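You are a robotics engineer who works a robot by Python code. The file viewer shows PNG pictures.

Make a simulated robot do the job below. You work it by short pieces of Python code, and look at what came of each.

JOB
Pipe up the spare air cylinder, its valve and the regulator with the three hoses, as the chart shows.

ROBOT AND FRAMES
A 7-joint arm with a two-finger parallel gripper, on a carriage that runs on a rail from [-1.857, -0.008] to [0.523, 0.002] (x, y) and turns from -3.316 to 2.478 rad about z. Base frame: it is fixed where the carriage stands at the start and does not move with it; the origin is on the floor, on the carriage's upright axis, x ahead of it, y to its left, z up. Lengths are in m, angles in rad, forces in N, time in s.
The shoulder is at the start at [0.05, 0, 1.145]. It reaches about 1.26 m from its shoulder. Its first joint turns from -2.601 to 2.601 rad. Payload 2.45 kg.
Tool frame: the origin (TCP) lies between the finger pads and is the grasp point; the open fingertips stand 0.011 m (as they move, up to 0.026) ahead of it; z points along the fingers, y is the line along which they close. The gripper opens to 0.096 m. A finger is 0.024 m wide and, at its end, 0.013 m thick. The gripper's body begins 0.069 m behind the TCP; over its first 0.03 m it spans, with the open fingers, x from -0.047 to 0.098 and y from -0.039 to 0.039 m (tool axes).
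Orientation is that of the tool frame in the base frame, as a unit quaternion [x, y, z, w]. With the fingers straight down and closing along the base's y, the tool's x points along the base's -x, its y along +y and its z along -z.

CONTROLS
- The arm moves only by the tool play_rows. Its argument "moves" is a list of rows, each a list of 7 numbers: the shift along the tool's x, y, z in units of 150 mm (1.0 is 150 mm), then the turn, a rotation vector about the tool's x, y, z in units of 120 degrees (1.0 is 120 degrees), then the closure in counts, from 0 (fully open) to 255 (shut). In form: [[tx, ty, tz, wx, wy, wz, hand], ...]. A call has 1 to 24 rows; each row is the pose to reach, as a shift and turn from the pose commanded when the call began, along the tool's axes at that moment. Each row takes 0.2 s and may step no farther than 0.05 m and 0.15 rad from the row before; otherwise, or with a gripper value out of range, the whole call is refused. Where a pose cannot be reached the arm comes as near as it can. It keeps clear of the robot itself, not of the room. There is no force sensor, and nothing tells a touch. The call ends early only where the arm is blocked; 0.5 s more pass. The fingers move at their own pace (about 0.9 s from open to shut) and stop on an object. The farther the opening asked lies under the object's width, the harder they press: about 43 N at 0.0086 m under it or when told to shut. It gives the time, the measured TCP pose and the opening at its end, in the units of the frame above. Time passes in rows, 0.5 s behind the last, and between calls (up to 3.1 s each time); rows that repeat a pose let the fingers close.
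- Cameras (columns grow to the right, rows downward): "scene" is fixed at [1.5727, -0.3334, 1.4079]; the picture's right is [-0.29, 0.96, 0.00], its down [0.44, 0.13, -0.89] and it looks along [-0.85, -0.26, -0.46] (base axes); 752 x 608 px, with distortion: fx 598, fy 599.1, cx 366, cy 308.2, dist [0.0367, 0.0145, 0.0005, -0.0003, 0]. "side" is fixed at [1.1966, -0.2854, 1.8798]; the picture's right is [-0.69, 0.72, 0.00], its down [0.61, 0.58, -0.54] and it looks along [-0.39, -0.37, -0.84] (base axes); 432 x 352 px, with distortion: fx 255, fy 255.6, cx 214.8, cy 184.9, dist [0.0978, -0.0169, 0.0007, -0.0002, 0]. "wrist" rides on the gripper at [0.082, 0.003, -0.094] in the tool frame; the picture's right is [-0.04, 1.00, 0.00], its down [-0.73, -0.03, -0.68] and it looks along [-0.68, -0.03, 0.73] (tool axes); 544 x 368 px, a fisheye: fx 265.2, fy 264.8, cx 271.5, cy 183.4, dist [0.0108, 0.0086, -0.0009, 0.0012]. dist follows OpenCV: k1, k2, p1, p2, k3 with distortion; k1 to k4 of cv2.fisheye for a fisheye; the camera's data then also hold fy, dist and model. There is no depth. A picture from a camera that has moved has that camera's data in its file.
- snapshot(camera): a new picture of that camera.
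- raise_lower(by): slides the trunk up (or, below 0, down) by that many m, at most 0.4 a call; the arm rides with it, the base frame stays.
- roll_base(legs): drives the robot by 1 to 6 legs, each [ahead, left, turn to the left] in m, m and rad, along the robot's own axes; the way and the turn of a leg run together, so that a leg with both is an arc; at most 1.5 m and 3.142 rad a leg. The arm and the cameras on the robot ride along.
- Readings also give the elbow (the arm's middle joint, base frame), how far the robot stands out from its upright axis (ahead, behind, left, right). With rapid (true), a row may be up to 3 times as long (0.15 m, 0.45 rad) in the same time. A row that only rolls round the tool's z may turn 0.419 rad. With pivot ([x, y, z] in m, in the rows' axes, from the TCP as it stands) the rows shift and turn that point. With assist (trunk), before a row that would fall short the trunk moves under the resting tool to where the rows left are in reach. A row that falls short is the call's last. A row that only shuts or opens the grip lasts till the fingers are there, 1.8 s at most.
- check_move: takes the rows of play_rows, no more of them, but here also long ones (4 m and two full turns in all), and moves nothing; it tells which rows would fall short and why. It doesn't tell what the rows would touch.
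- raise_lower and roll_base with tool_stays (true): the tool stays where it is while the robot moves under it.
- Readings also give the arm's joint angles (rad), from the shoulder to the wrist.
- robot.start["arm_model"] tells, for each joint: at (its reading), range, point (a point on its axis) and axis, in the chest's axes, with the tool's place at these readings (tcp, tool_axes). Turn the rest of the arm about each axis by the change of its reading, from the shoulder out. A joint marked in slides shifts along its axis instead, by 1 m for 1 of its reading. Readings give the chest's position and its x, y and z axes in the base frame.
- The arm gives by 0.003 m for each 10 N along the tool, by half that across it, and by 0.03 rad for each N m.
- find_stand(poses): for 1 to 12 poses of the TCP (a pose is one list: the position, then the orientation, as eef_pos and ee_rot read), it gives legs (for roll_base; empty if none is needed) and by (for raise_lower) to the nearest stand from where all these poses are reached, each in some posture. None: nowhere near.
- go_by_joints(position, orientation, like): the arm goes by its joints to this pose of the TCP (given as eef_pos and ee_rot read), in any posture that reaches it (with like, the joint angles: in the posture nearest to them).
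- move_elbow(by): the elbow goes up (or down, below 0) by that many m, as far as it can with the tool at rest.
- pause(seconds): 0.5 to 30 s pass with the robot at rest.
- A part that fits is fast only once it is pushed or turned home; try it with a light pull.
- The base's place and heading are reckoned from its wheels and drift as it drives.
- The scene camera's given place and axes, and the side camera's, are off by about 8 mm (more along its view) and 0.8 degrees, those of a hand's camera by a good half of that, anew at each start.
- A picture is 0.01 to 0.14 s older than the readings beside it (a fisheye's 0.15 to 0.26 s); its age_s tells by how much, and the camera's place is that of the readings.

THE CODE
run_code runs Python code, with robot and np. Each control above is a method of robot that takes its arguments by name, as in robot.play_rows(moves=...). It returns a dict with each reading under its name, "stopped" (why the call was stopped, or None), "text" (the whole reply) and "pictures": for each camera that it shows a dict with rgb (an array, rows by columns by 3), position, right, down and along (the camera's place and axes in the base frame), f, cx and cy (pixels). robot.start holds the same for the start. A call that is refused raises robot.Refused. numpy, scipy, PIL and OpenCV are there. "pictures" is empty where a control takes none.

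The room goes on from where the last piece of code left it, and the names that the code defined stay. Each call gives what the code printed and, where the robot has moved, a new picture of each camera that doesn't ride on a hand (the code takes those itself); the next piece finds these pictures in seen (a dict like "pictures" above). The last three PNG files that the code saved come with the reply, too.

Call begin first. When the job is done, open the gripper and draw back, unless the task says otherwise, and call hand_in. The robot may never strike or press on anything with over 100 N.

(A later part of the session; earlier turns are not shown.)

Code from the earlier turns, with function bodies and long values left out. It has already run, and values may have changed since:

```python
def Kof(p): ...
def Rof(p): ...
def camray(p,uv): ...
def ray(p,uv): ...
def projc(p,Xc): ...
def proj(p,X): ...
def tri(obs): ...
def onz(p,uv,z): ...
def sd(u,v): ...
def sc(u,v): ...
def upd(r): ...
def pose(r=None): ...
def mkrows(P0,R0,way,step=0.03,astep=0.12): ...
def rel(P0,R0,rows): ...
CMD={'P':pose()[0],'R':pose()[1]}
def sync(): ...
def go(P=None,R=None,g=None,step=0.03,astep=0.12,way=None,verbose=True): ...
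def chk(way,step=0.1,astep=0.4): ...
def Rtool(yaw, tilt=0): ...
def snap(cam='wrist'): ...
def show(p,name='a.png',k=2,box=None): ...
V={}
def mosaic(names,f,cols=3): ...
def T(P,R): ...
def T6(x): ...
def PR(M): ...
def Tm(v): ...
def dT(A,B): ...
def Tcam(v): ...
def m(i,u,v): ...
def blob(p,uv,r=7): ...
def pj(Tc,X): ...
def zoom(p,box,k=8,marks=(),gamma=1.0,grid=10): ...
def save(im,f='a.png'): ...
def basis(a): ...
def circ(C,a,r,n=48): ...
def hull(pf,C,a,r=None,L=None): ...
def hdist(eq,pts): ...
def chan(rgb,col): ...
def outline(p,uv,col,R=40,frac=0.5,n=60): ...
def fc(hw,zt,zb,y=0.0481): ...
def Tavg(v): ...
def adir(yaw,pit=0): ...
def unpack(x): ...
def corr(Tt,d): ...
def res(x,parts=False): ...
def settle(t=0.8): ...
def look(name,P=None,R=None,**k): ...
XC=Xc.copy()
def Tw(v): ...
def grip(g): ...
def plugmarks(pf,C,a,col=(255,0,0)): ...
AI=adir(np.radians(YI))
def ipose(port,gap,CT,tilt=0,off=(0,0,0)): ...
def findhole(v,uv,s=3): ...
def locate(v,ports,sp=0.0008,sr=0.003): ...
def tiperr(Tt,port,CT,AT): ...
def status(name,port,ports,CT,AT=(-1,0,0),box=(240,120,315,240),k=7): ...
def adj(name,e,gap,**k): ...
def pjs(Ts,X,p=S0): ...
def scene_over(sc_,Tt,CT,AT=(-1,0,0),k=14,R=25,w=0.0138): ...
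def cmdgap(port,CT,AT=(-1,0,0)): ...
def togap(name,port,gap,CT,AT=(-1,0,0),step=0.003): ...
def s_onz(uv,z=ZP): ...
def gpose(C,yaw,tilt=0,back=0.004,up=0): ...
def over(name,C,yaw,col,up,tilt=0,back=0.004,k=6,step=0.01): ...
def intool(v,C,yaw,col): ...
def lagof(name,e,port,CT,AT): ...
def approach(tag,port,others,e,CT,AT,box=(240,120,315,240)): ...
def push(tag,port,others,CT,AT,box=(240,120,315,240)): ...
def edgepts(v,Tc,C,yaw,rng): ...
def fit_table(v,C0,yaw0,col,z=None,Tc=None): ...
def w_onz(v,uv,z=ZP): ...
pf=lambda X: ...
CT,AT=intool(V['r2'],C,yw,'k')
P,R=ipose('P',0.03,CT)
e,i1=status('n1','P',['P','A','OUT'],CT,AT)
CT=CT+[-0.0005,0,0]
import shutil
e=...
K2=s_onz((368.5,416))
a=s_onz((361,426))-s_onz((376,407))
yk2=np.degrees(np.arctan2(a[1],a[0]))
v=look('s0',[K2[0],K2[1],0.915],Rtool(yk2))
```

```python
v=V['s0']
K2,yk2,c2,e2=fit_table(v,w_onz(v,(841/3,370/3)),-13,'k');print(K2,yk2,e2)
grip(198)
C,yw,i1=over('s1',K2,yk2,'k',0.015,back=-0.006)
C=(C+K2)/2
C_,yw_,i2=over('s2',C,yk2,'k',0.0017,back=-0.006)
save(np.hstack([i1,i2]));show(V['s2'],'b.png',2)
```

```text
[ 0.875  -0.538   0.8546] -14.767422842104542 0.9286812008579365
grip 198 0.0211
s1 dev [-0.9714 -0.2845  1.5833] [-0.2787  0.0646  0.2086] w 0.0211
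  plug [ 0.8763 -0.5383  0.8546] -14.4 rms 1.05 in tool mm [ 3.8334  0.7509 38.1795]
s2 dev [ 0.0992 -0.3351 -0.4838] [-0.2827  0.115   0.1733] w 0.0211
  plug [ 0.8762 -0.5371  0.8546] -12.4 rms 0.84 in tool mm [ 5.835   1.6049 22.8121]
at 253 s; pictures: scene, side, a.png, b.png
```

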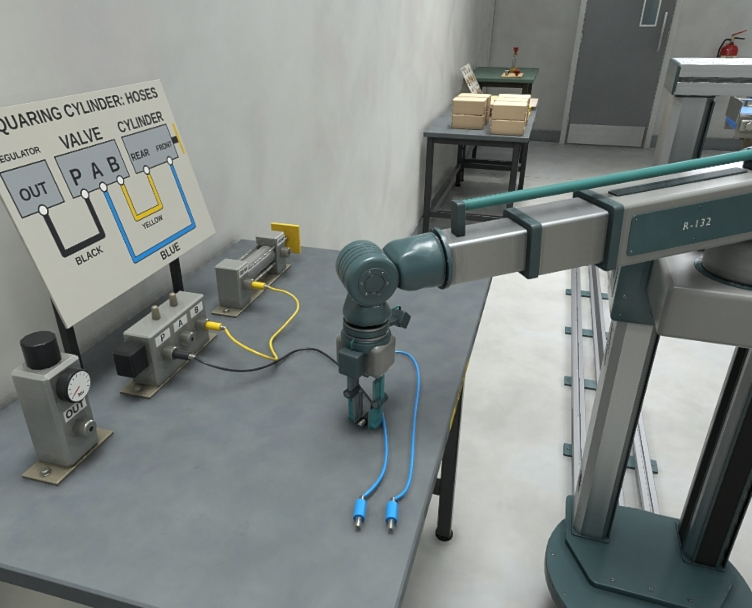

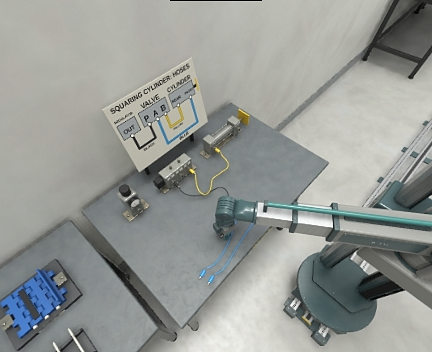

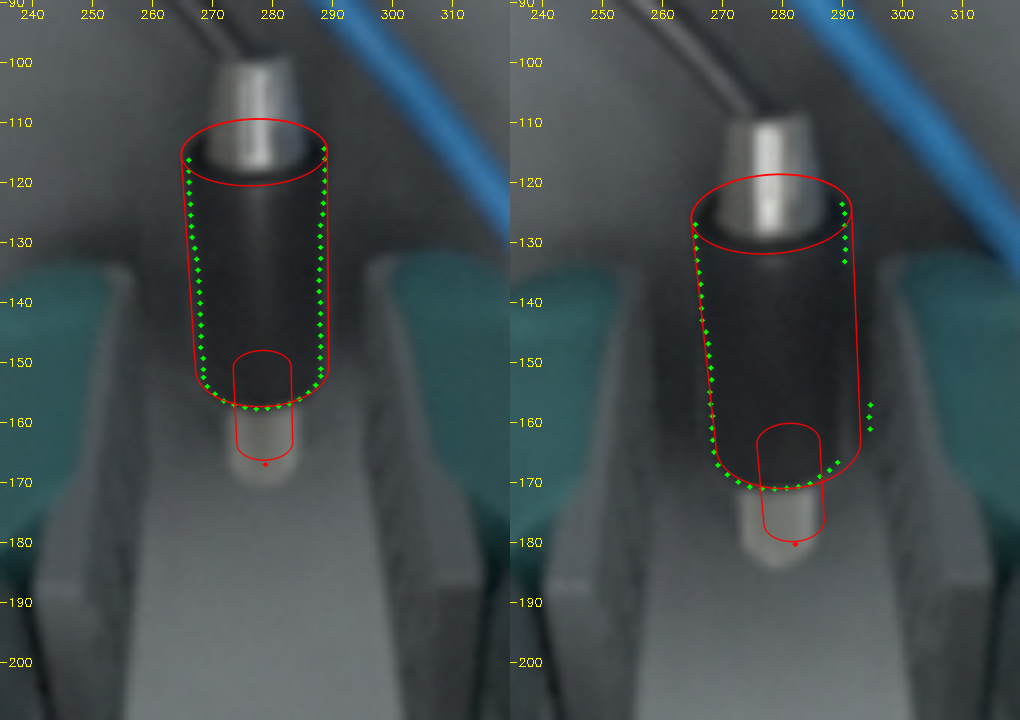

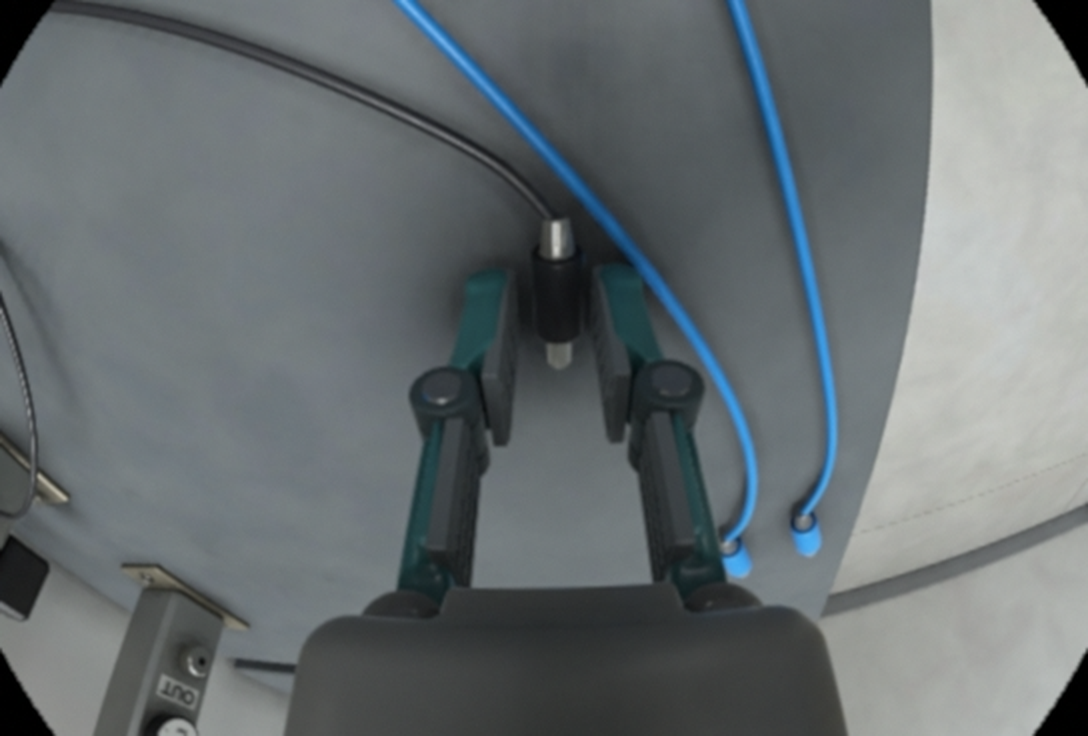

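```python
z_pick=CMD['P'][2]
grip(255)
look('s3',CMD['P']+[0,0,0.03],step=0.01)
go(way=[([0.93,-0.565,0.92],Rtool(-20),255),([1.03,-0.63,0.92],Rtool(-45),255),([1.06,-0.70,0.91],Rtool(-70),255)],step=0.02)
v=look('s4',[1.06,-0.70,z_pick+0.0003],step=0.008);show(v,'a.png',2)
```

```text
grip 255 0.014
s3 dev [-0.3293  0.9947 -2.3093] [-0.2353  0.0096  0.175 ] w 0.0137
t 259.4 pos [ 1.061  -0.7018  0.9096] err mm [ 1.  -1.8 -0.4] rot err deg [ 0.2535 -0.0376  0.2038] w 0.0139
s4 dev [ 0.0981 -0.3447 -0.4532] [ 0.0062 -0.0854 -0.2481] w 0.0137
at 262 s; pictures: scene, side, a.png
```

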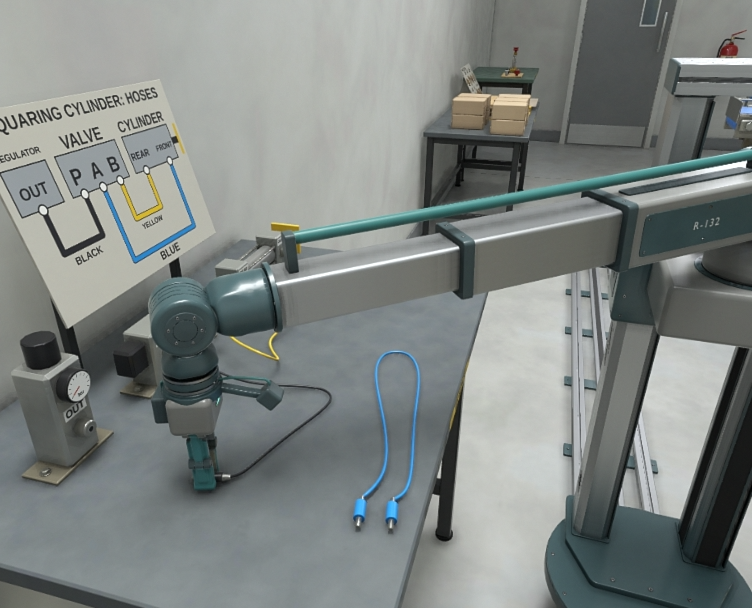

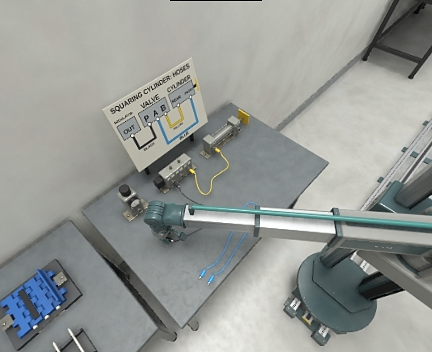

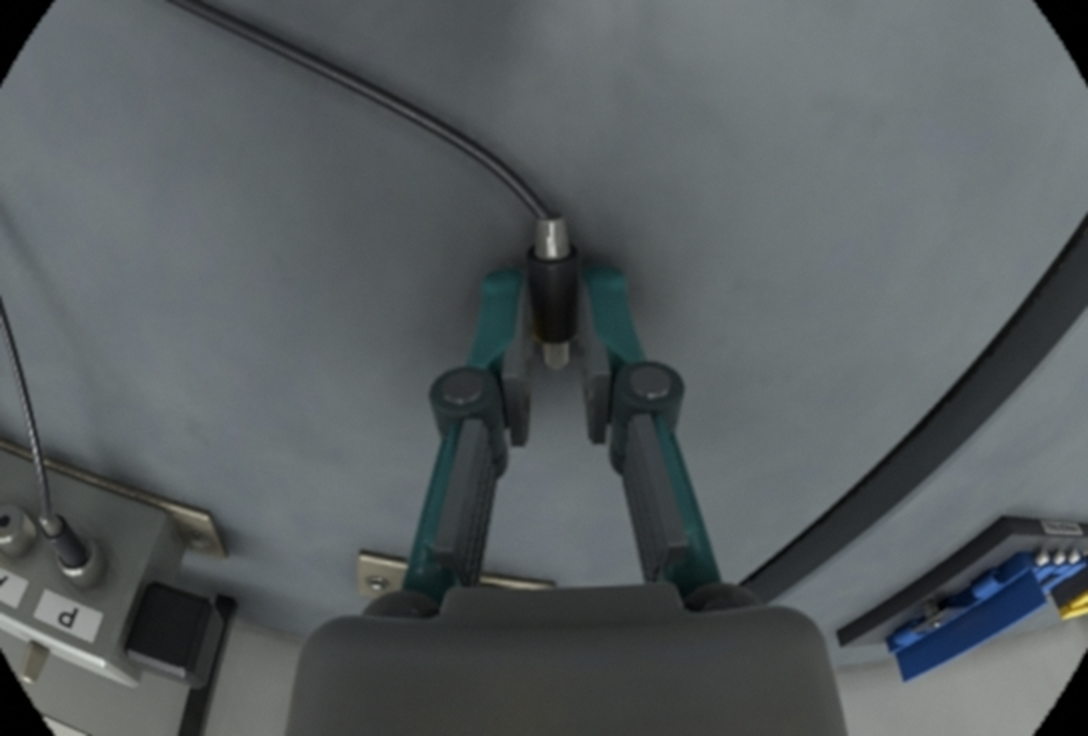

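```python
grip(198);v=look('s5')
C0=(Tavg(v)@np.r_[0.0058,0,0.0228,1])[:3]
C,yw,ct,e_=fit_table(v,C0,-70,'k');print(C0,C,yw,e_)
i0=zoom(v,(235,90,320,210),6,[(ct,(0,255,0))]+plugmarks(lambda X:pj(Tw(v),X),C,adir(np.radians(yw))),0.7)
yw=-70 if abs(yw+70)<4 else yw
go(way=[(*gpose(C,yw,5,0.0,0.001),198),(*gpose(C,yw,10,0.002,0.001),198),(*gpose(C,yw,15,0.0024,0.001),198)],step=0.004,astep=0.04)
C2,yw2,i1=over('s6',C,yw,'k',0.0,tilt=20,back=0.0024,step=0.004)
save(np.hstack([i0,i1]))
sc_=snap('scene');save(zoom(sc_,(150,410,290,520),8),'b.png')
```

```text
grip 198 0.0211
s5 dev [ 0.0932 -0.3468 -0.4527] [ 0.0048 -0.082  -0.2477] w 0.0211
[ 1.0582 -0.6949  0.8549] [ 1.0569 -0.6951  0.8546] -72.13689748488552 0.7127723840032475
t 266.4 pos [ 1.0535 -0.6874  0.8808] err mm [-0.7362  0.2712  1.5027] rot err deg [-0.039   0.1341 -0.2202] w 0.0211
s6 dev [ 0.488   0.7124 -0.6103] [-0.1905 -0.0119 -0.0142] w 0.0211
  plug [ 1.0584 -0.6944  0.8546] -70.6 rms 0.81 in tool mm [-1.3458  0.9121 25.3895]
at 268 s; pictures: scene, side, a.png, b.png
```

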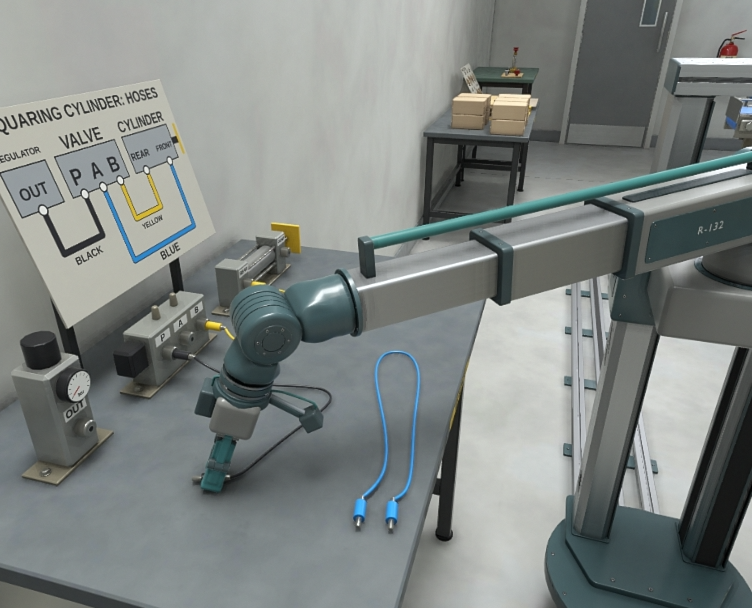

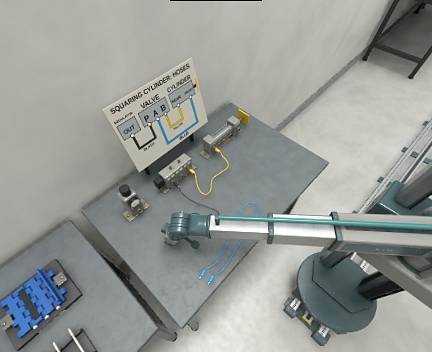

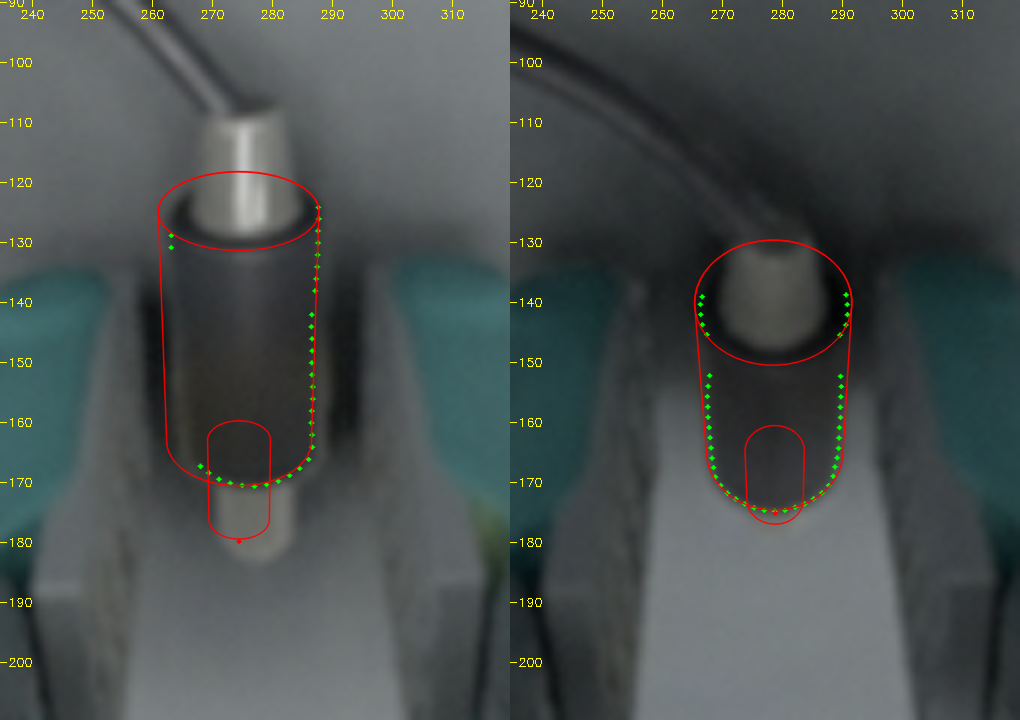

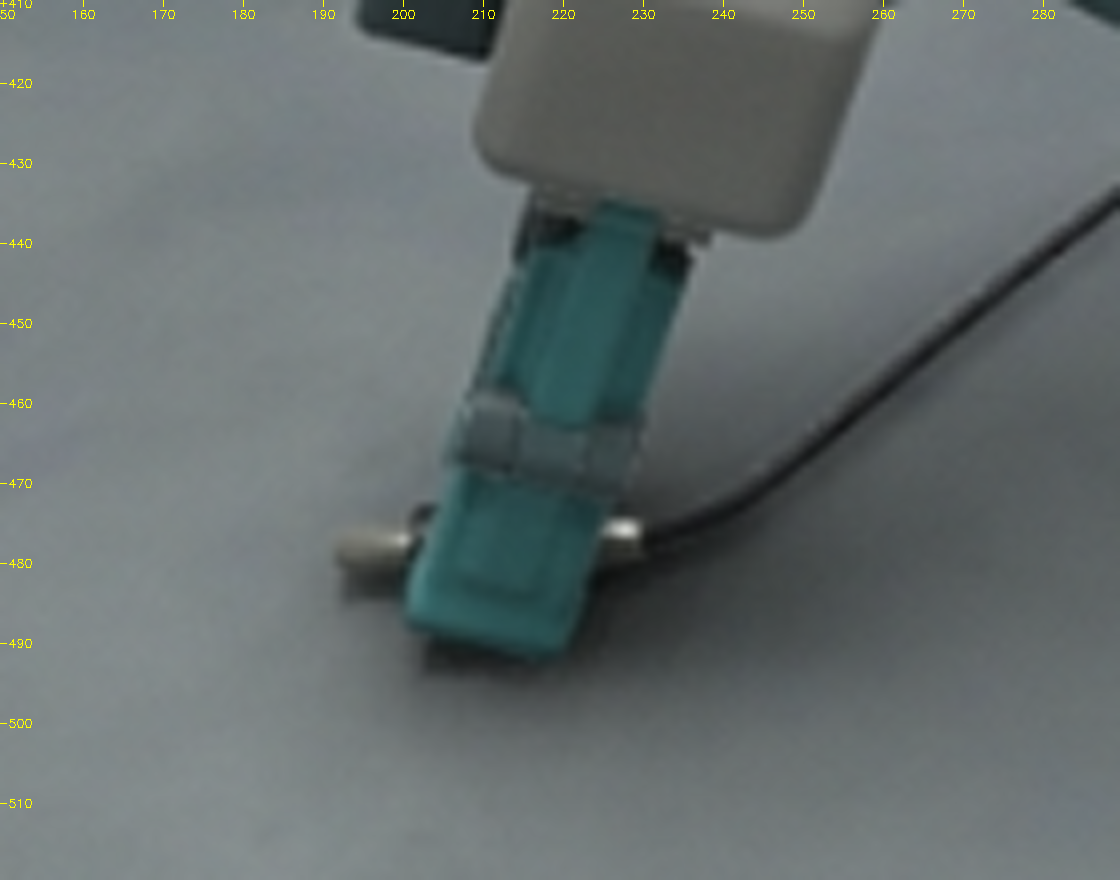

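```python
C2,yw2,i1=over('s7',C2,-70,'k',-0.0012,tilt=20,back=0.0024,step=0.004)
CT,AT=intool(V['s7'],C2,-70,'k');print(CT,AT)
grip(255);V['s8']=snap();sa=snap('scene');Ta=Tavg(V['s8'])
look('s9',CMD['P']+[0,0,0.045],step=0.008);sb=snap('scene')
save(np.hstack([zoom(V[n],(240,110,315,200),7,plugmarks(lambda X:pj(XC,X),CT,AT),0.65) for n in['s7','s8','s9']]))
save(np.hstack([scene_over(sa,Ta,CT,AT,12,30),scene_over(sb,Tavg(V['s9']),CT,AT,12,30)]),'b.png')
```

```text
s7 dev [-0.821  -0.3203  1.443 ] [-0.3044 -0.0339 -0.0265] w 0.0211
  plug [ 1.0584 -0.696   0.8546] -71.3 rms 0.82 in tool mm [-2.0261  0.4441 26.5727]
[-0.001   0.      0.0254] [-0.9388  0.      0.3445]
grip 255 0.0139
s9 dev [ 0.6204  1.3377 -1.1018] [-0.1142 -0.031  -0.0352] w 0.0139
at 273 s; pictures: scene, side, a.png, b.png
```

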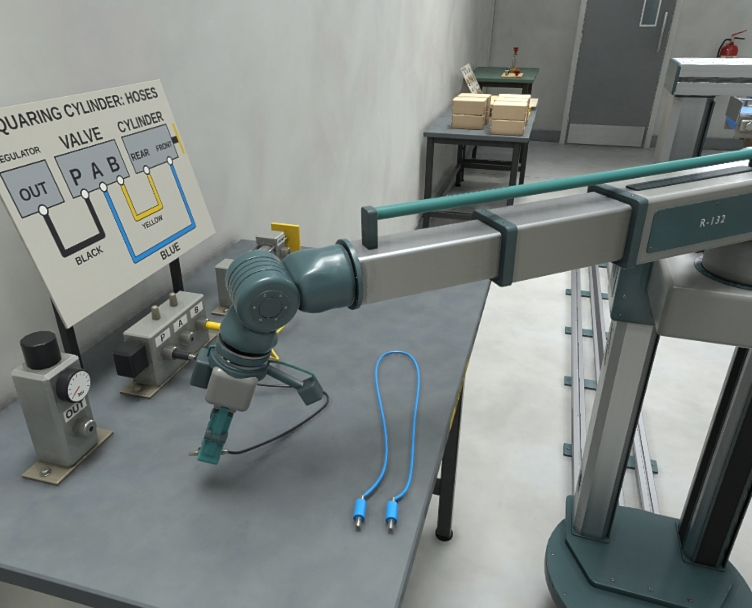

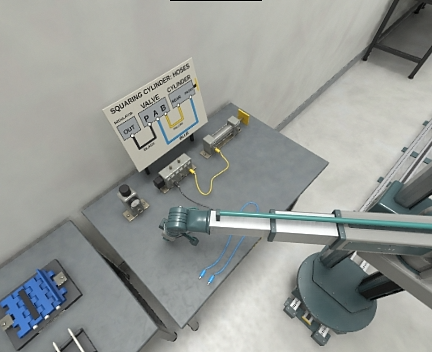

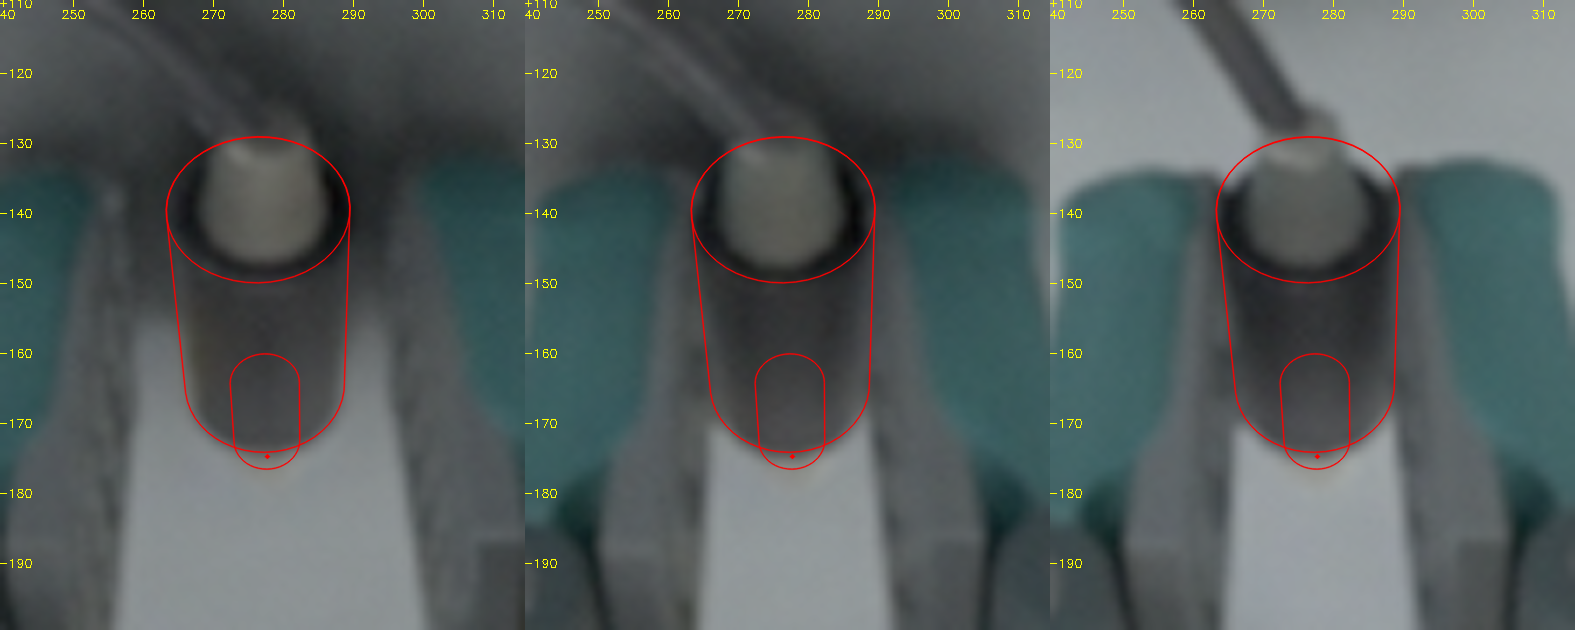

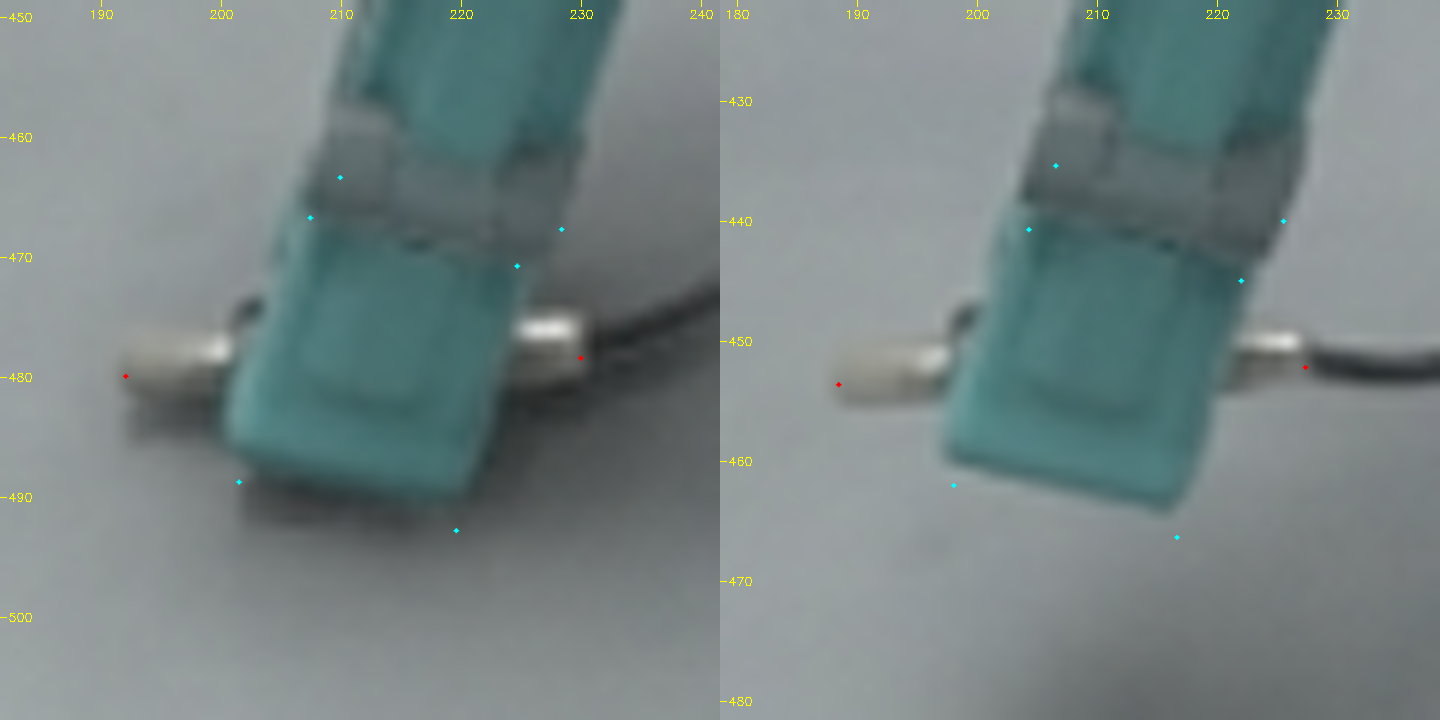

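```python
P,R=ipose('OUT',0.03,CT,20);print(P)
v=look('t1',P,R,step=0.015);show(v,'b.png',2)
BX=(240,110,315,230)
e,i1=status('t1','OUT',['OUT','A'],CT,AT,BX)
sb=snap('scene')
save(i1);save(zoom(sb,(20,300,200,470),7),'c.png')
```

```text
[ 1.0656 -0.7966  0.926 ]
t1 dev [-0.7404  0.0933 -2.384 ] [ 0.2348 -0.0814  0.1532] w 0.0139
t1 tip side/gap/up mm [-0.6729 30.8815 -3.322 ] | by readings [-0.6103 30.1942 -2.5979] | cmd [ 0.     30.0001 -0.068 ] res px [ 0.01 -0.07 -0.04  0.01] ax [ 0.0071 -0.9999 -0.0075]
at 276 s; pictures: scene, side, b.png, a.png, c.png
```

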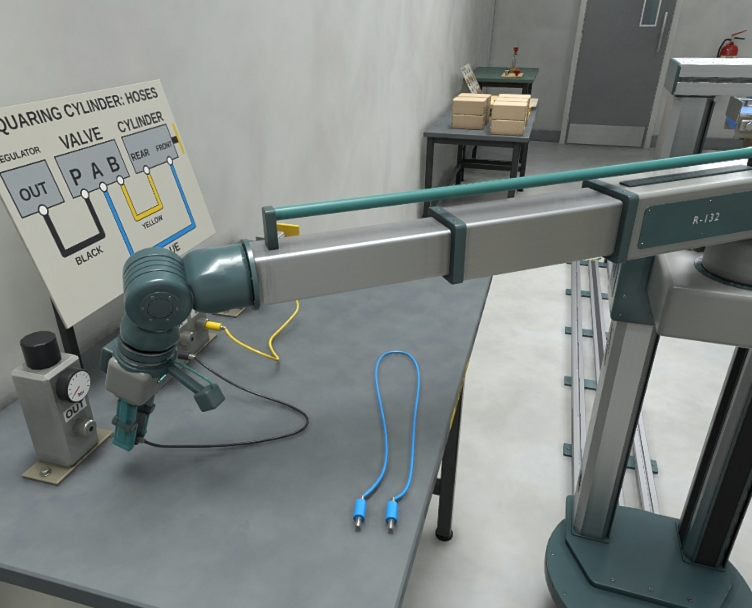

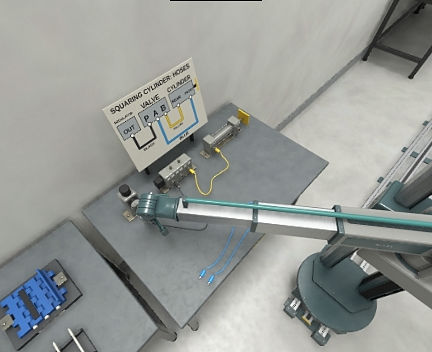

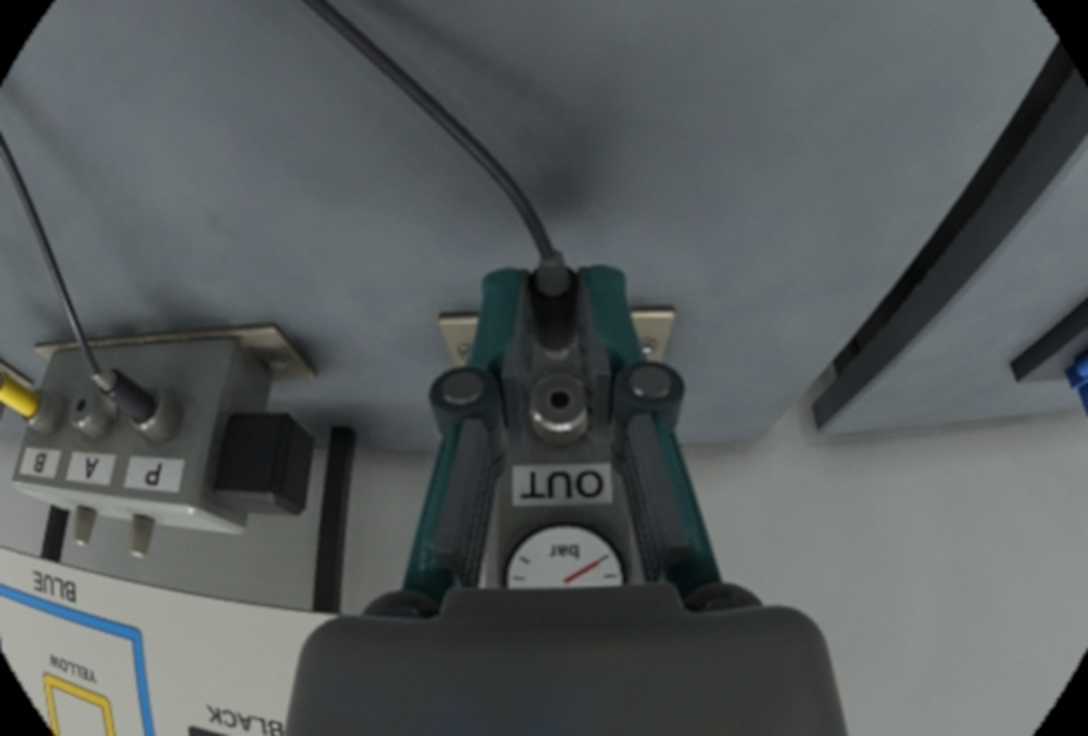

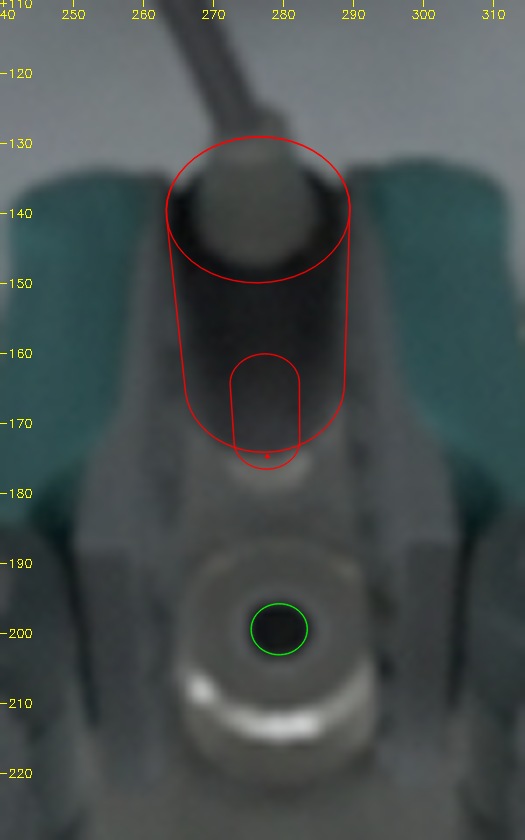

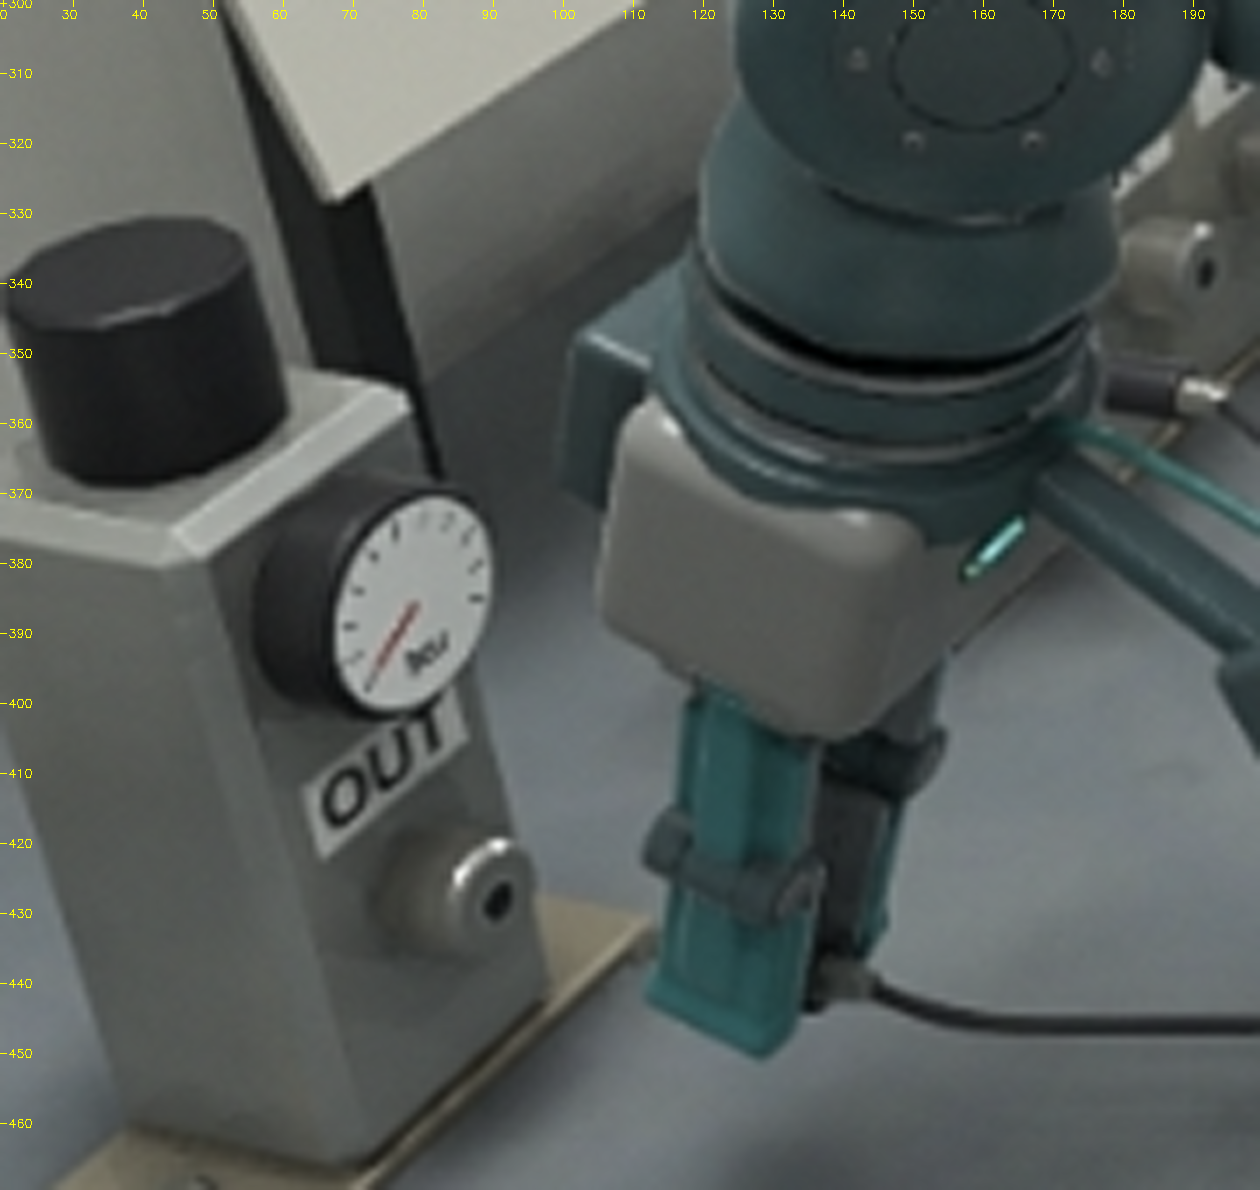

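```python
adj('t2',e*[.8,1,.8],0.017);e,i1=status('t2','OUT',['OUT','A'],CT,AT,BX)
adj('t3',e*[.7,1,.7],0.011,step=0.003);e,i2=status('t3','OUT',['OUT','A'],CT,AT,BX)
save(np.hstack([i1,i2]))
```

```text
t2 dev [-0.5118  0.585  -0.2652] [ 0.2467 -0.1139  0.13  ] w 0.0139
t2 tip side/gap/up mm [ 0.0607 17.2985  1.7189] | by readings [ 0.1583 16.808   2.1711] | cmd [ 0.5383 16.1186  2.5896] res px [ 0.01 -0.06 -0.03  0.03] ax [ 0.0073 -0.9999 -0.0074]
t3 dev [-0.0018 -0.4691 -0.4587] [ 0.2436 -0.0909  0.1115] w 0.0139
t3 tip side/gap/up mm [ 0.1266 10.1071 -0.1392] | by readings [0.5991 9.4515 0.7762] | cmd [0.4958 9.82   1.3864] res px [-0.02 -0.13 -0.02  0.09] ax [ 0.0079 -0.9999 -0.0076]
at 280 s; pictures: scene, side, a.png
```

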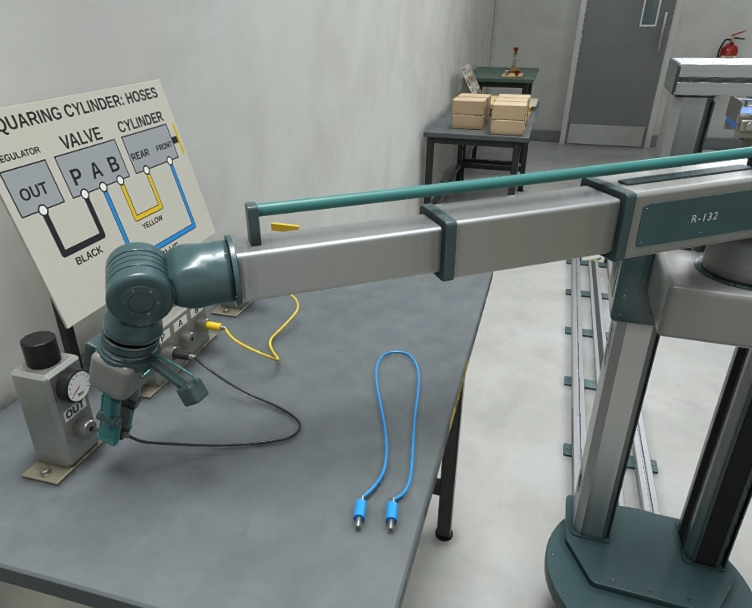

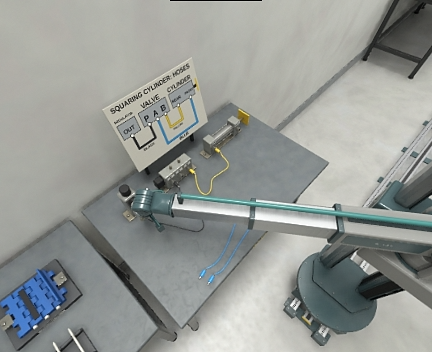

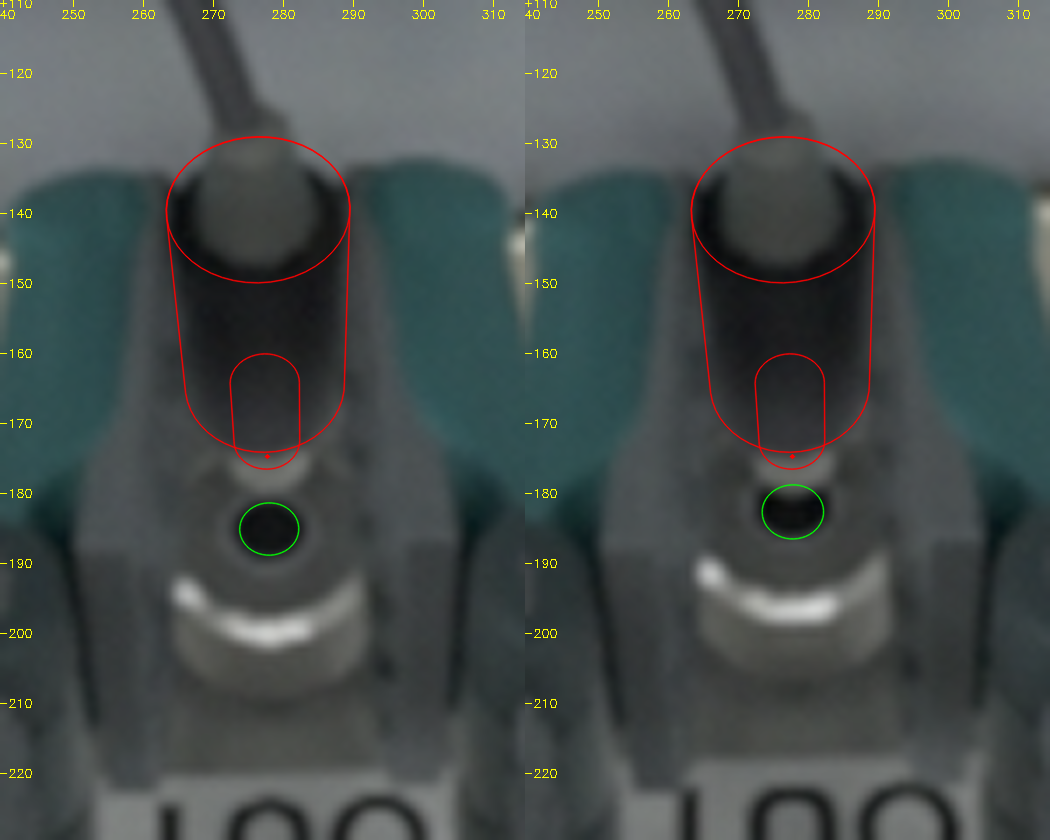

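```python
look('t4',CMD['P']+AI*0.007,step=0.003);e,i1=status('t4','OUT',['A'],CT,AT,BX)
look('t5',CMD['P']+AI*0.006,step=0.002);e,i2=status('t5','OUT',['A'],CT,AT,BX)
print('lag',lagof('t5',e,'OUT',CT,AT))
save(np.hstack([i1,i2]));save(zoom(snap('scene'),(20,300,200,470),6),'c.png')
```

```text
t4 dev [-0.9018 -0.4446 -1.562 ] [ 0.2202 -0.119   0.1467] w 0.0139
t4 tip side/gap/up mm [-0.4781  2.7886 -0.3784] | by readings [-0.2672  2.471  -0.3123] | cmd [0.4958 2.82   1.3864] res px [-0.03 -0.02] ax [ 0.0066 -1.     -0.0066]
t5 dev [ 0.0476  1.1961 -0.9855] [0.2994 0.0414 0.1377] w 0.0139
t5 tip side/gap/up mm [ 0.4815 -1.573   0.0476] | by readings [ 0.6191 -1.8602  0.2142] | cmd [ 0.4958 -3.18    1.3864] res px [-0.02 -0.03] ax [ 0.0066 -0.9999 -0.008 ]
lag 0.0016069592804696402
at 283 s; pictures: scene, side, a.png, c.png
```

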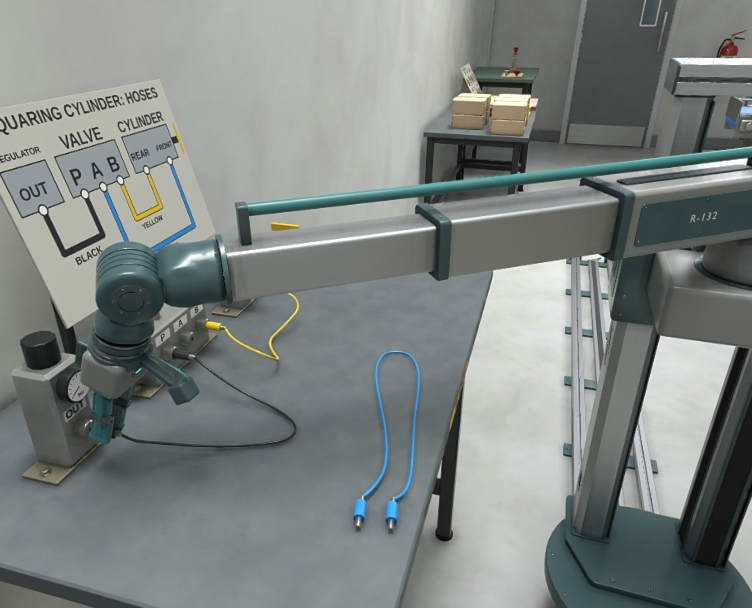

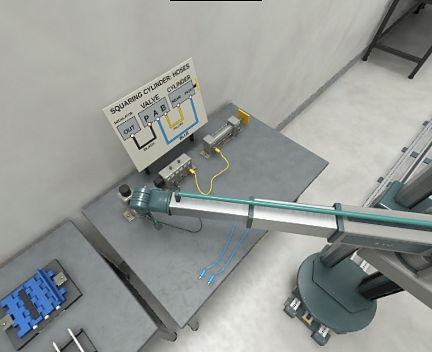

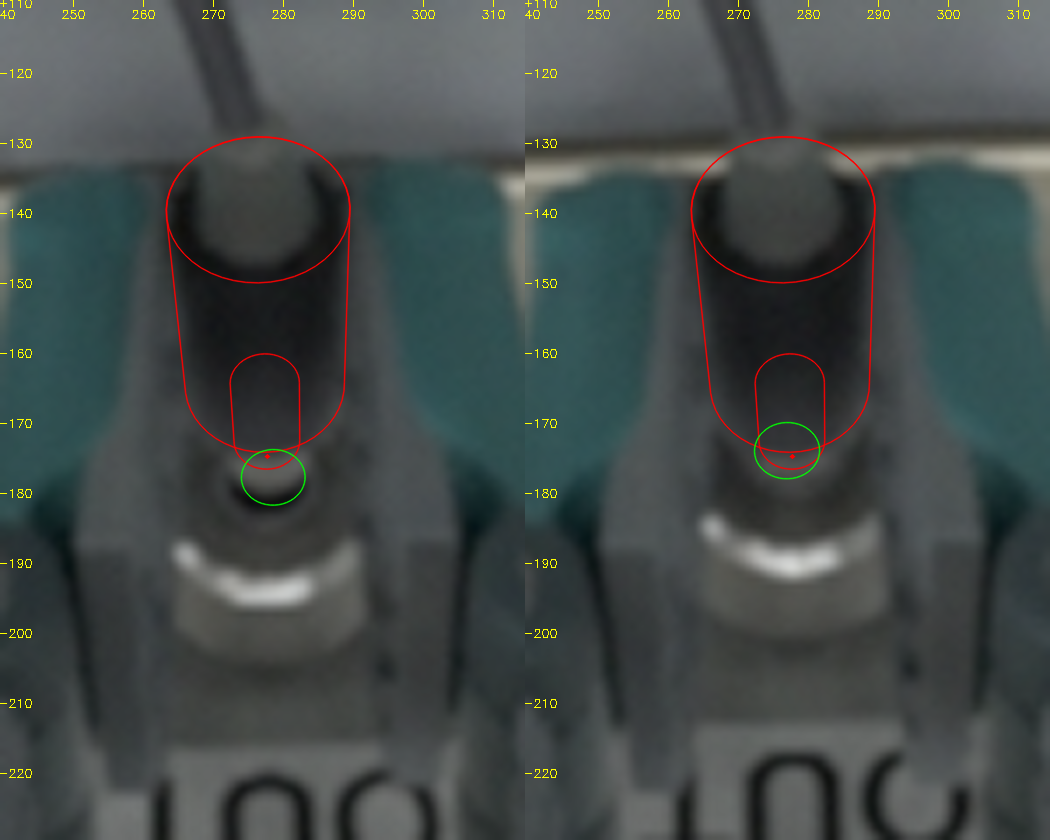

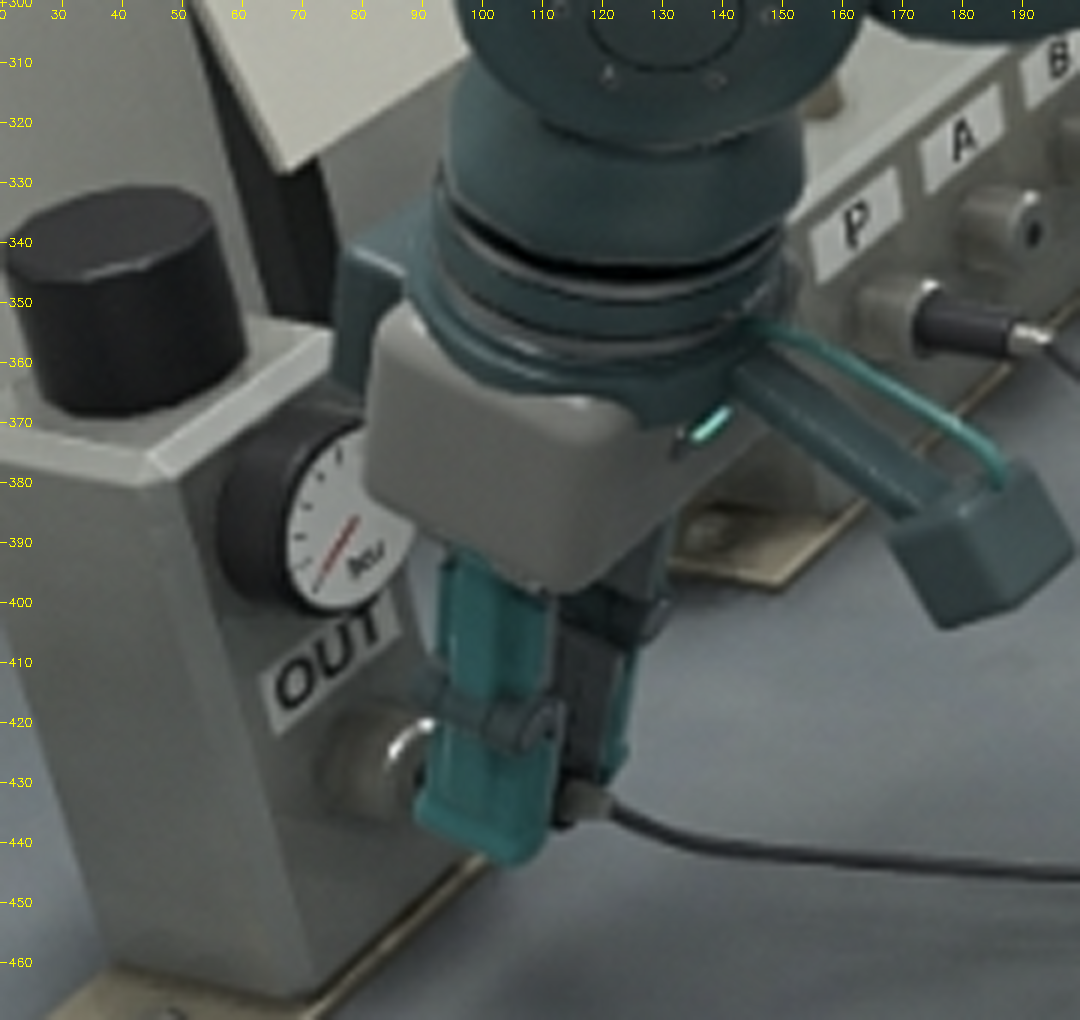

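```python
togap('t6','OUT',-0.006,CT,AT,step=0.002);e,i1=status('t6','OUT',['A'],CT,AT,BX);save(i1,'b.png')
if e[1]<-0.0035: home,e=push('t7','OUT',['A'],CT,AT,BX)
save(zoom(snap('scene'),(20,300,200,470),6),'c.png')
```

```text
t6 dev [0.0043 1.2608 0.6826] [ 0.2093 -0.097  -0.0727] w 0.0139
t6 tip side/gap/up mm [ 0.2665 -3.8952  1.2733] | by readings [ 0.5019 -4.6531  1.9388] | cmd [ 0.4958 -6.      1.3864] res px [-0.04 -0.08] ax [ 0.0013 -1.     -0.0068]
t70 dev [-0.3783  0.7494 -1.6979] [ 0.3253 -0.0772 -0.1122] w 0.0139
t70 tip side/gap/up mm [-0.4473 -6.5964 -0.143 ] | by readings [ 0.0842 -7.1142 -0.514 ] | cmd [ 0.4958 -8.      1.3864] res px [-0.08  0.01] ax [ 0.0013 -1.     -0.0083]
   lag 1.4
t71 dev [-0.4694  3.5074 -0.3718] [ 0.5454  0.1071 -0.2477] w 0.0139
t71 tip side/gap/up mm [-0.3309 -7.8054  0.3597] | by readings [-0.1526 -8.2634  0.6751] | cmd [  0.4958 -12.       1.3864] res px [-0.03 -0.04] ax [-0.0007 -0.9999 -0.0124]
   lag 4.2
t72 dev [ 0.171   6.2695 -0.1359] [ 0.7729  0.1342 -0.1673] w 0.0139
t72 tip side/gap/up mm [ 0.4864 -8.186   0.5402] | by readings [ 0.5415 -8.4095  0.77  ] | cmd [  0.4958 -15.       1.3864] res px [-0.01 -0.03] ax [ 0.0015 -0.9999 -0.0163]
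   lag 6.8
t73 dev [-0.1269  4.2205 -1.1407] [ 0.6539  0.021  -0.1662] w 0.0139
t73 tip side/gap/up mm [  0.0167 -12.7282   0.0035] | by readings [  0.2803 -13.0071  -0.161 ] | cmd [  0.4958 -17.5      1.3864] res px [-0.04  0.  ] ax [ 0.0013 -0.9999 -0.0141]
   lag 4.8
t74 dev [ 0.3109  5.9866 -1.104 ] [ 0.7951  0.0733 -0.1912] w 0.0139
t74 tip side/gap/up mm [  0.6905 -13.1839  -0.2117] | by readings [  0.6905 -13.1839  -0.2117] | cmd [  0.4958 -19.5      1.3864] res px [] ax [ 0.0019 -0.9999 -0.0165]
   lag 6.3
t75 dev [ 0.2581  7.4096 -1.0975] [ 0.8975  0.1386 -0.1843] w 0.0139
t75 tip side/gap/up mm [  0.6225 -13.2174  -0.2687] | by readings [  0.6225 -13.2174  -0.2687] | cmd [  0.4958 -21.       1.3864] res px [] ax [ 0.002  -0.9998 -0.0183]
   lag 7.8
t7n dev [ 0.0375  0.1799 -1.4995] [ 0.0278 -0.0694 -0.0488] w 0.0139
t7n tip side/gap/up mm [  0.5325 -13.0263  -0.1303] | by readings [  0.5325 -13.0263  -0.1303] | cmd [  0.4958 -13.2174   1.3864] res px [] ax [ 0.0044 -1.     -0.0031]
t7p dev [-0.5012 -2.5946 -1.4239] [-0.3492 -0.0832 -0.0197] w 0.0139
t7p tip side/gap/up mm [  0.0021 -12.9526   0.1811] | by readings [  0.0021 -12.9526   0.1811] | cmd [  0.4958 -10.2174   1.3864] res px [] ax [ 0.0049 -1.      0.0035]
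HOME -0.013217352508787278 under pull -0.012952583596698666
t7r dev [ 0.0673  0.2948 -1.4739] [ 0.0014 -0.0858 -0.066 ] w 0.0139
at 298 s; pictures: scene, side, b.png, a.png, c.png
```

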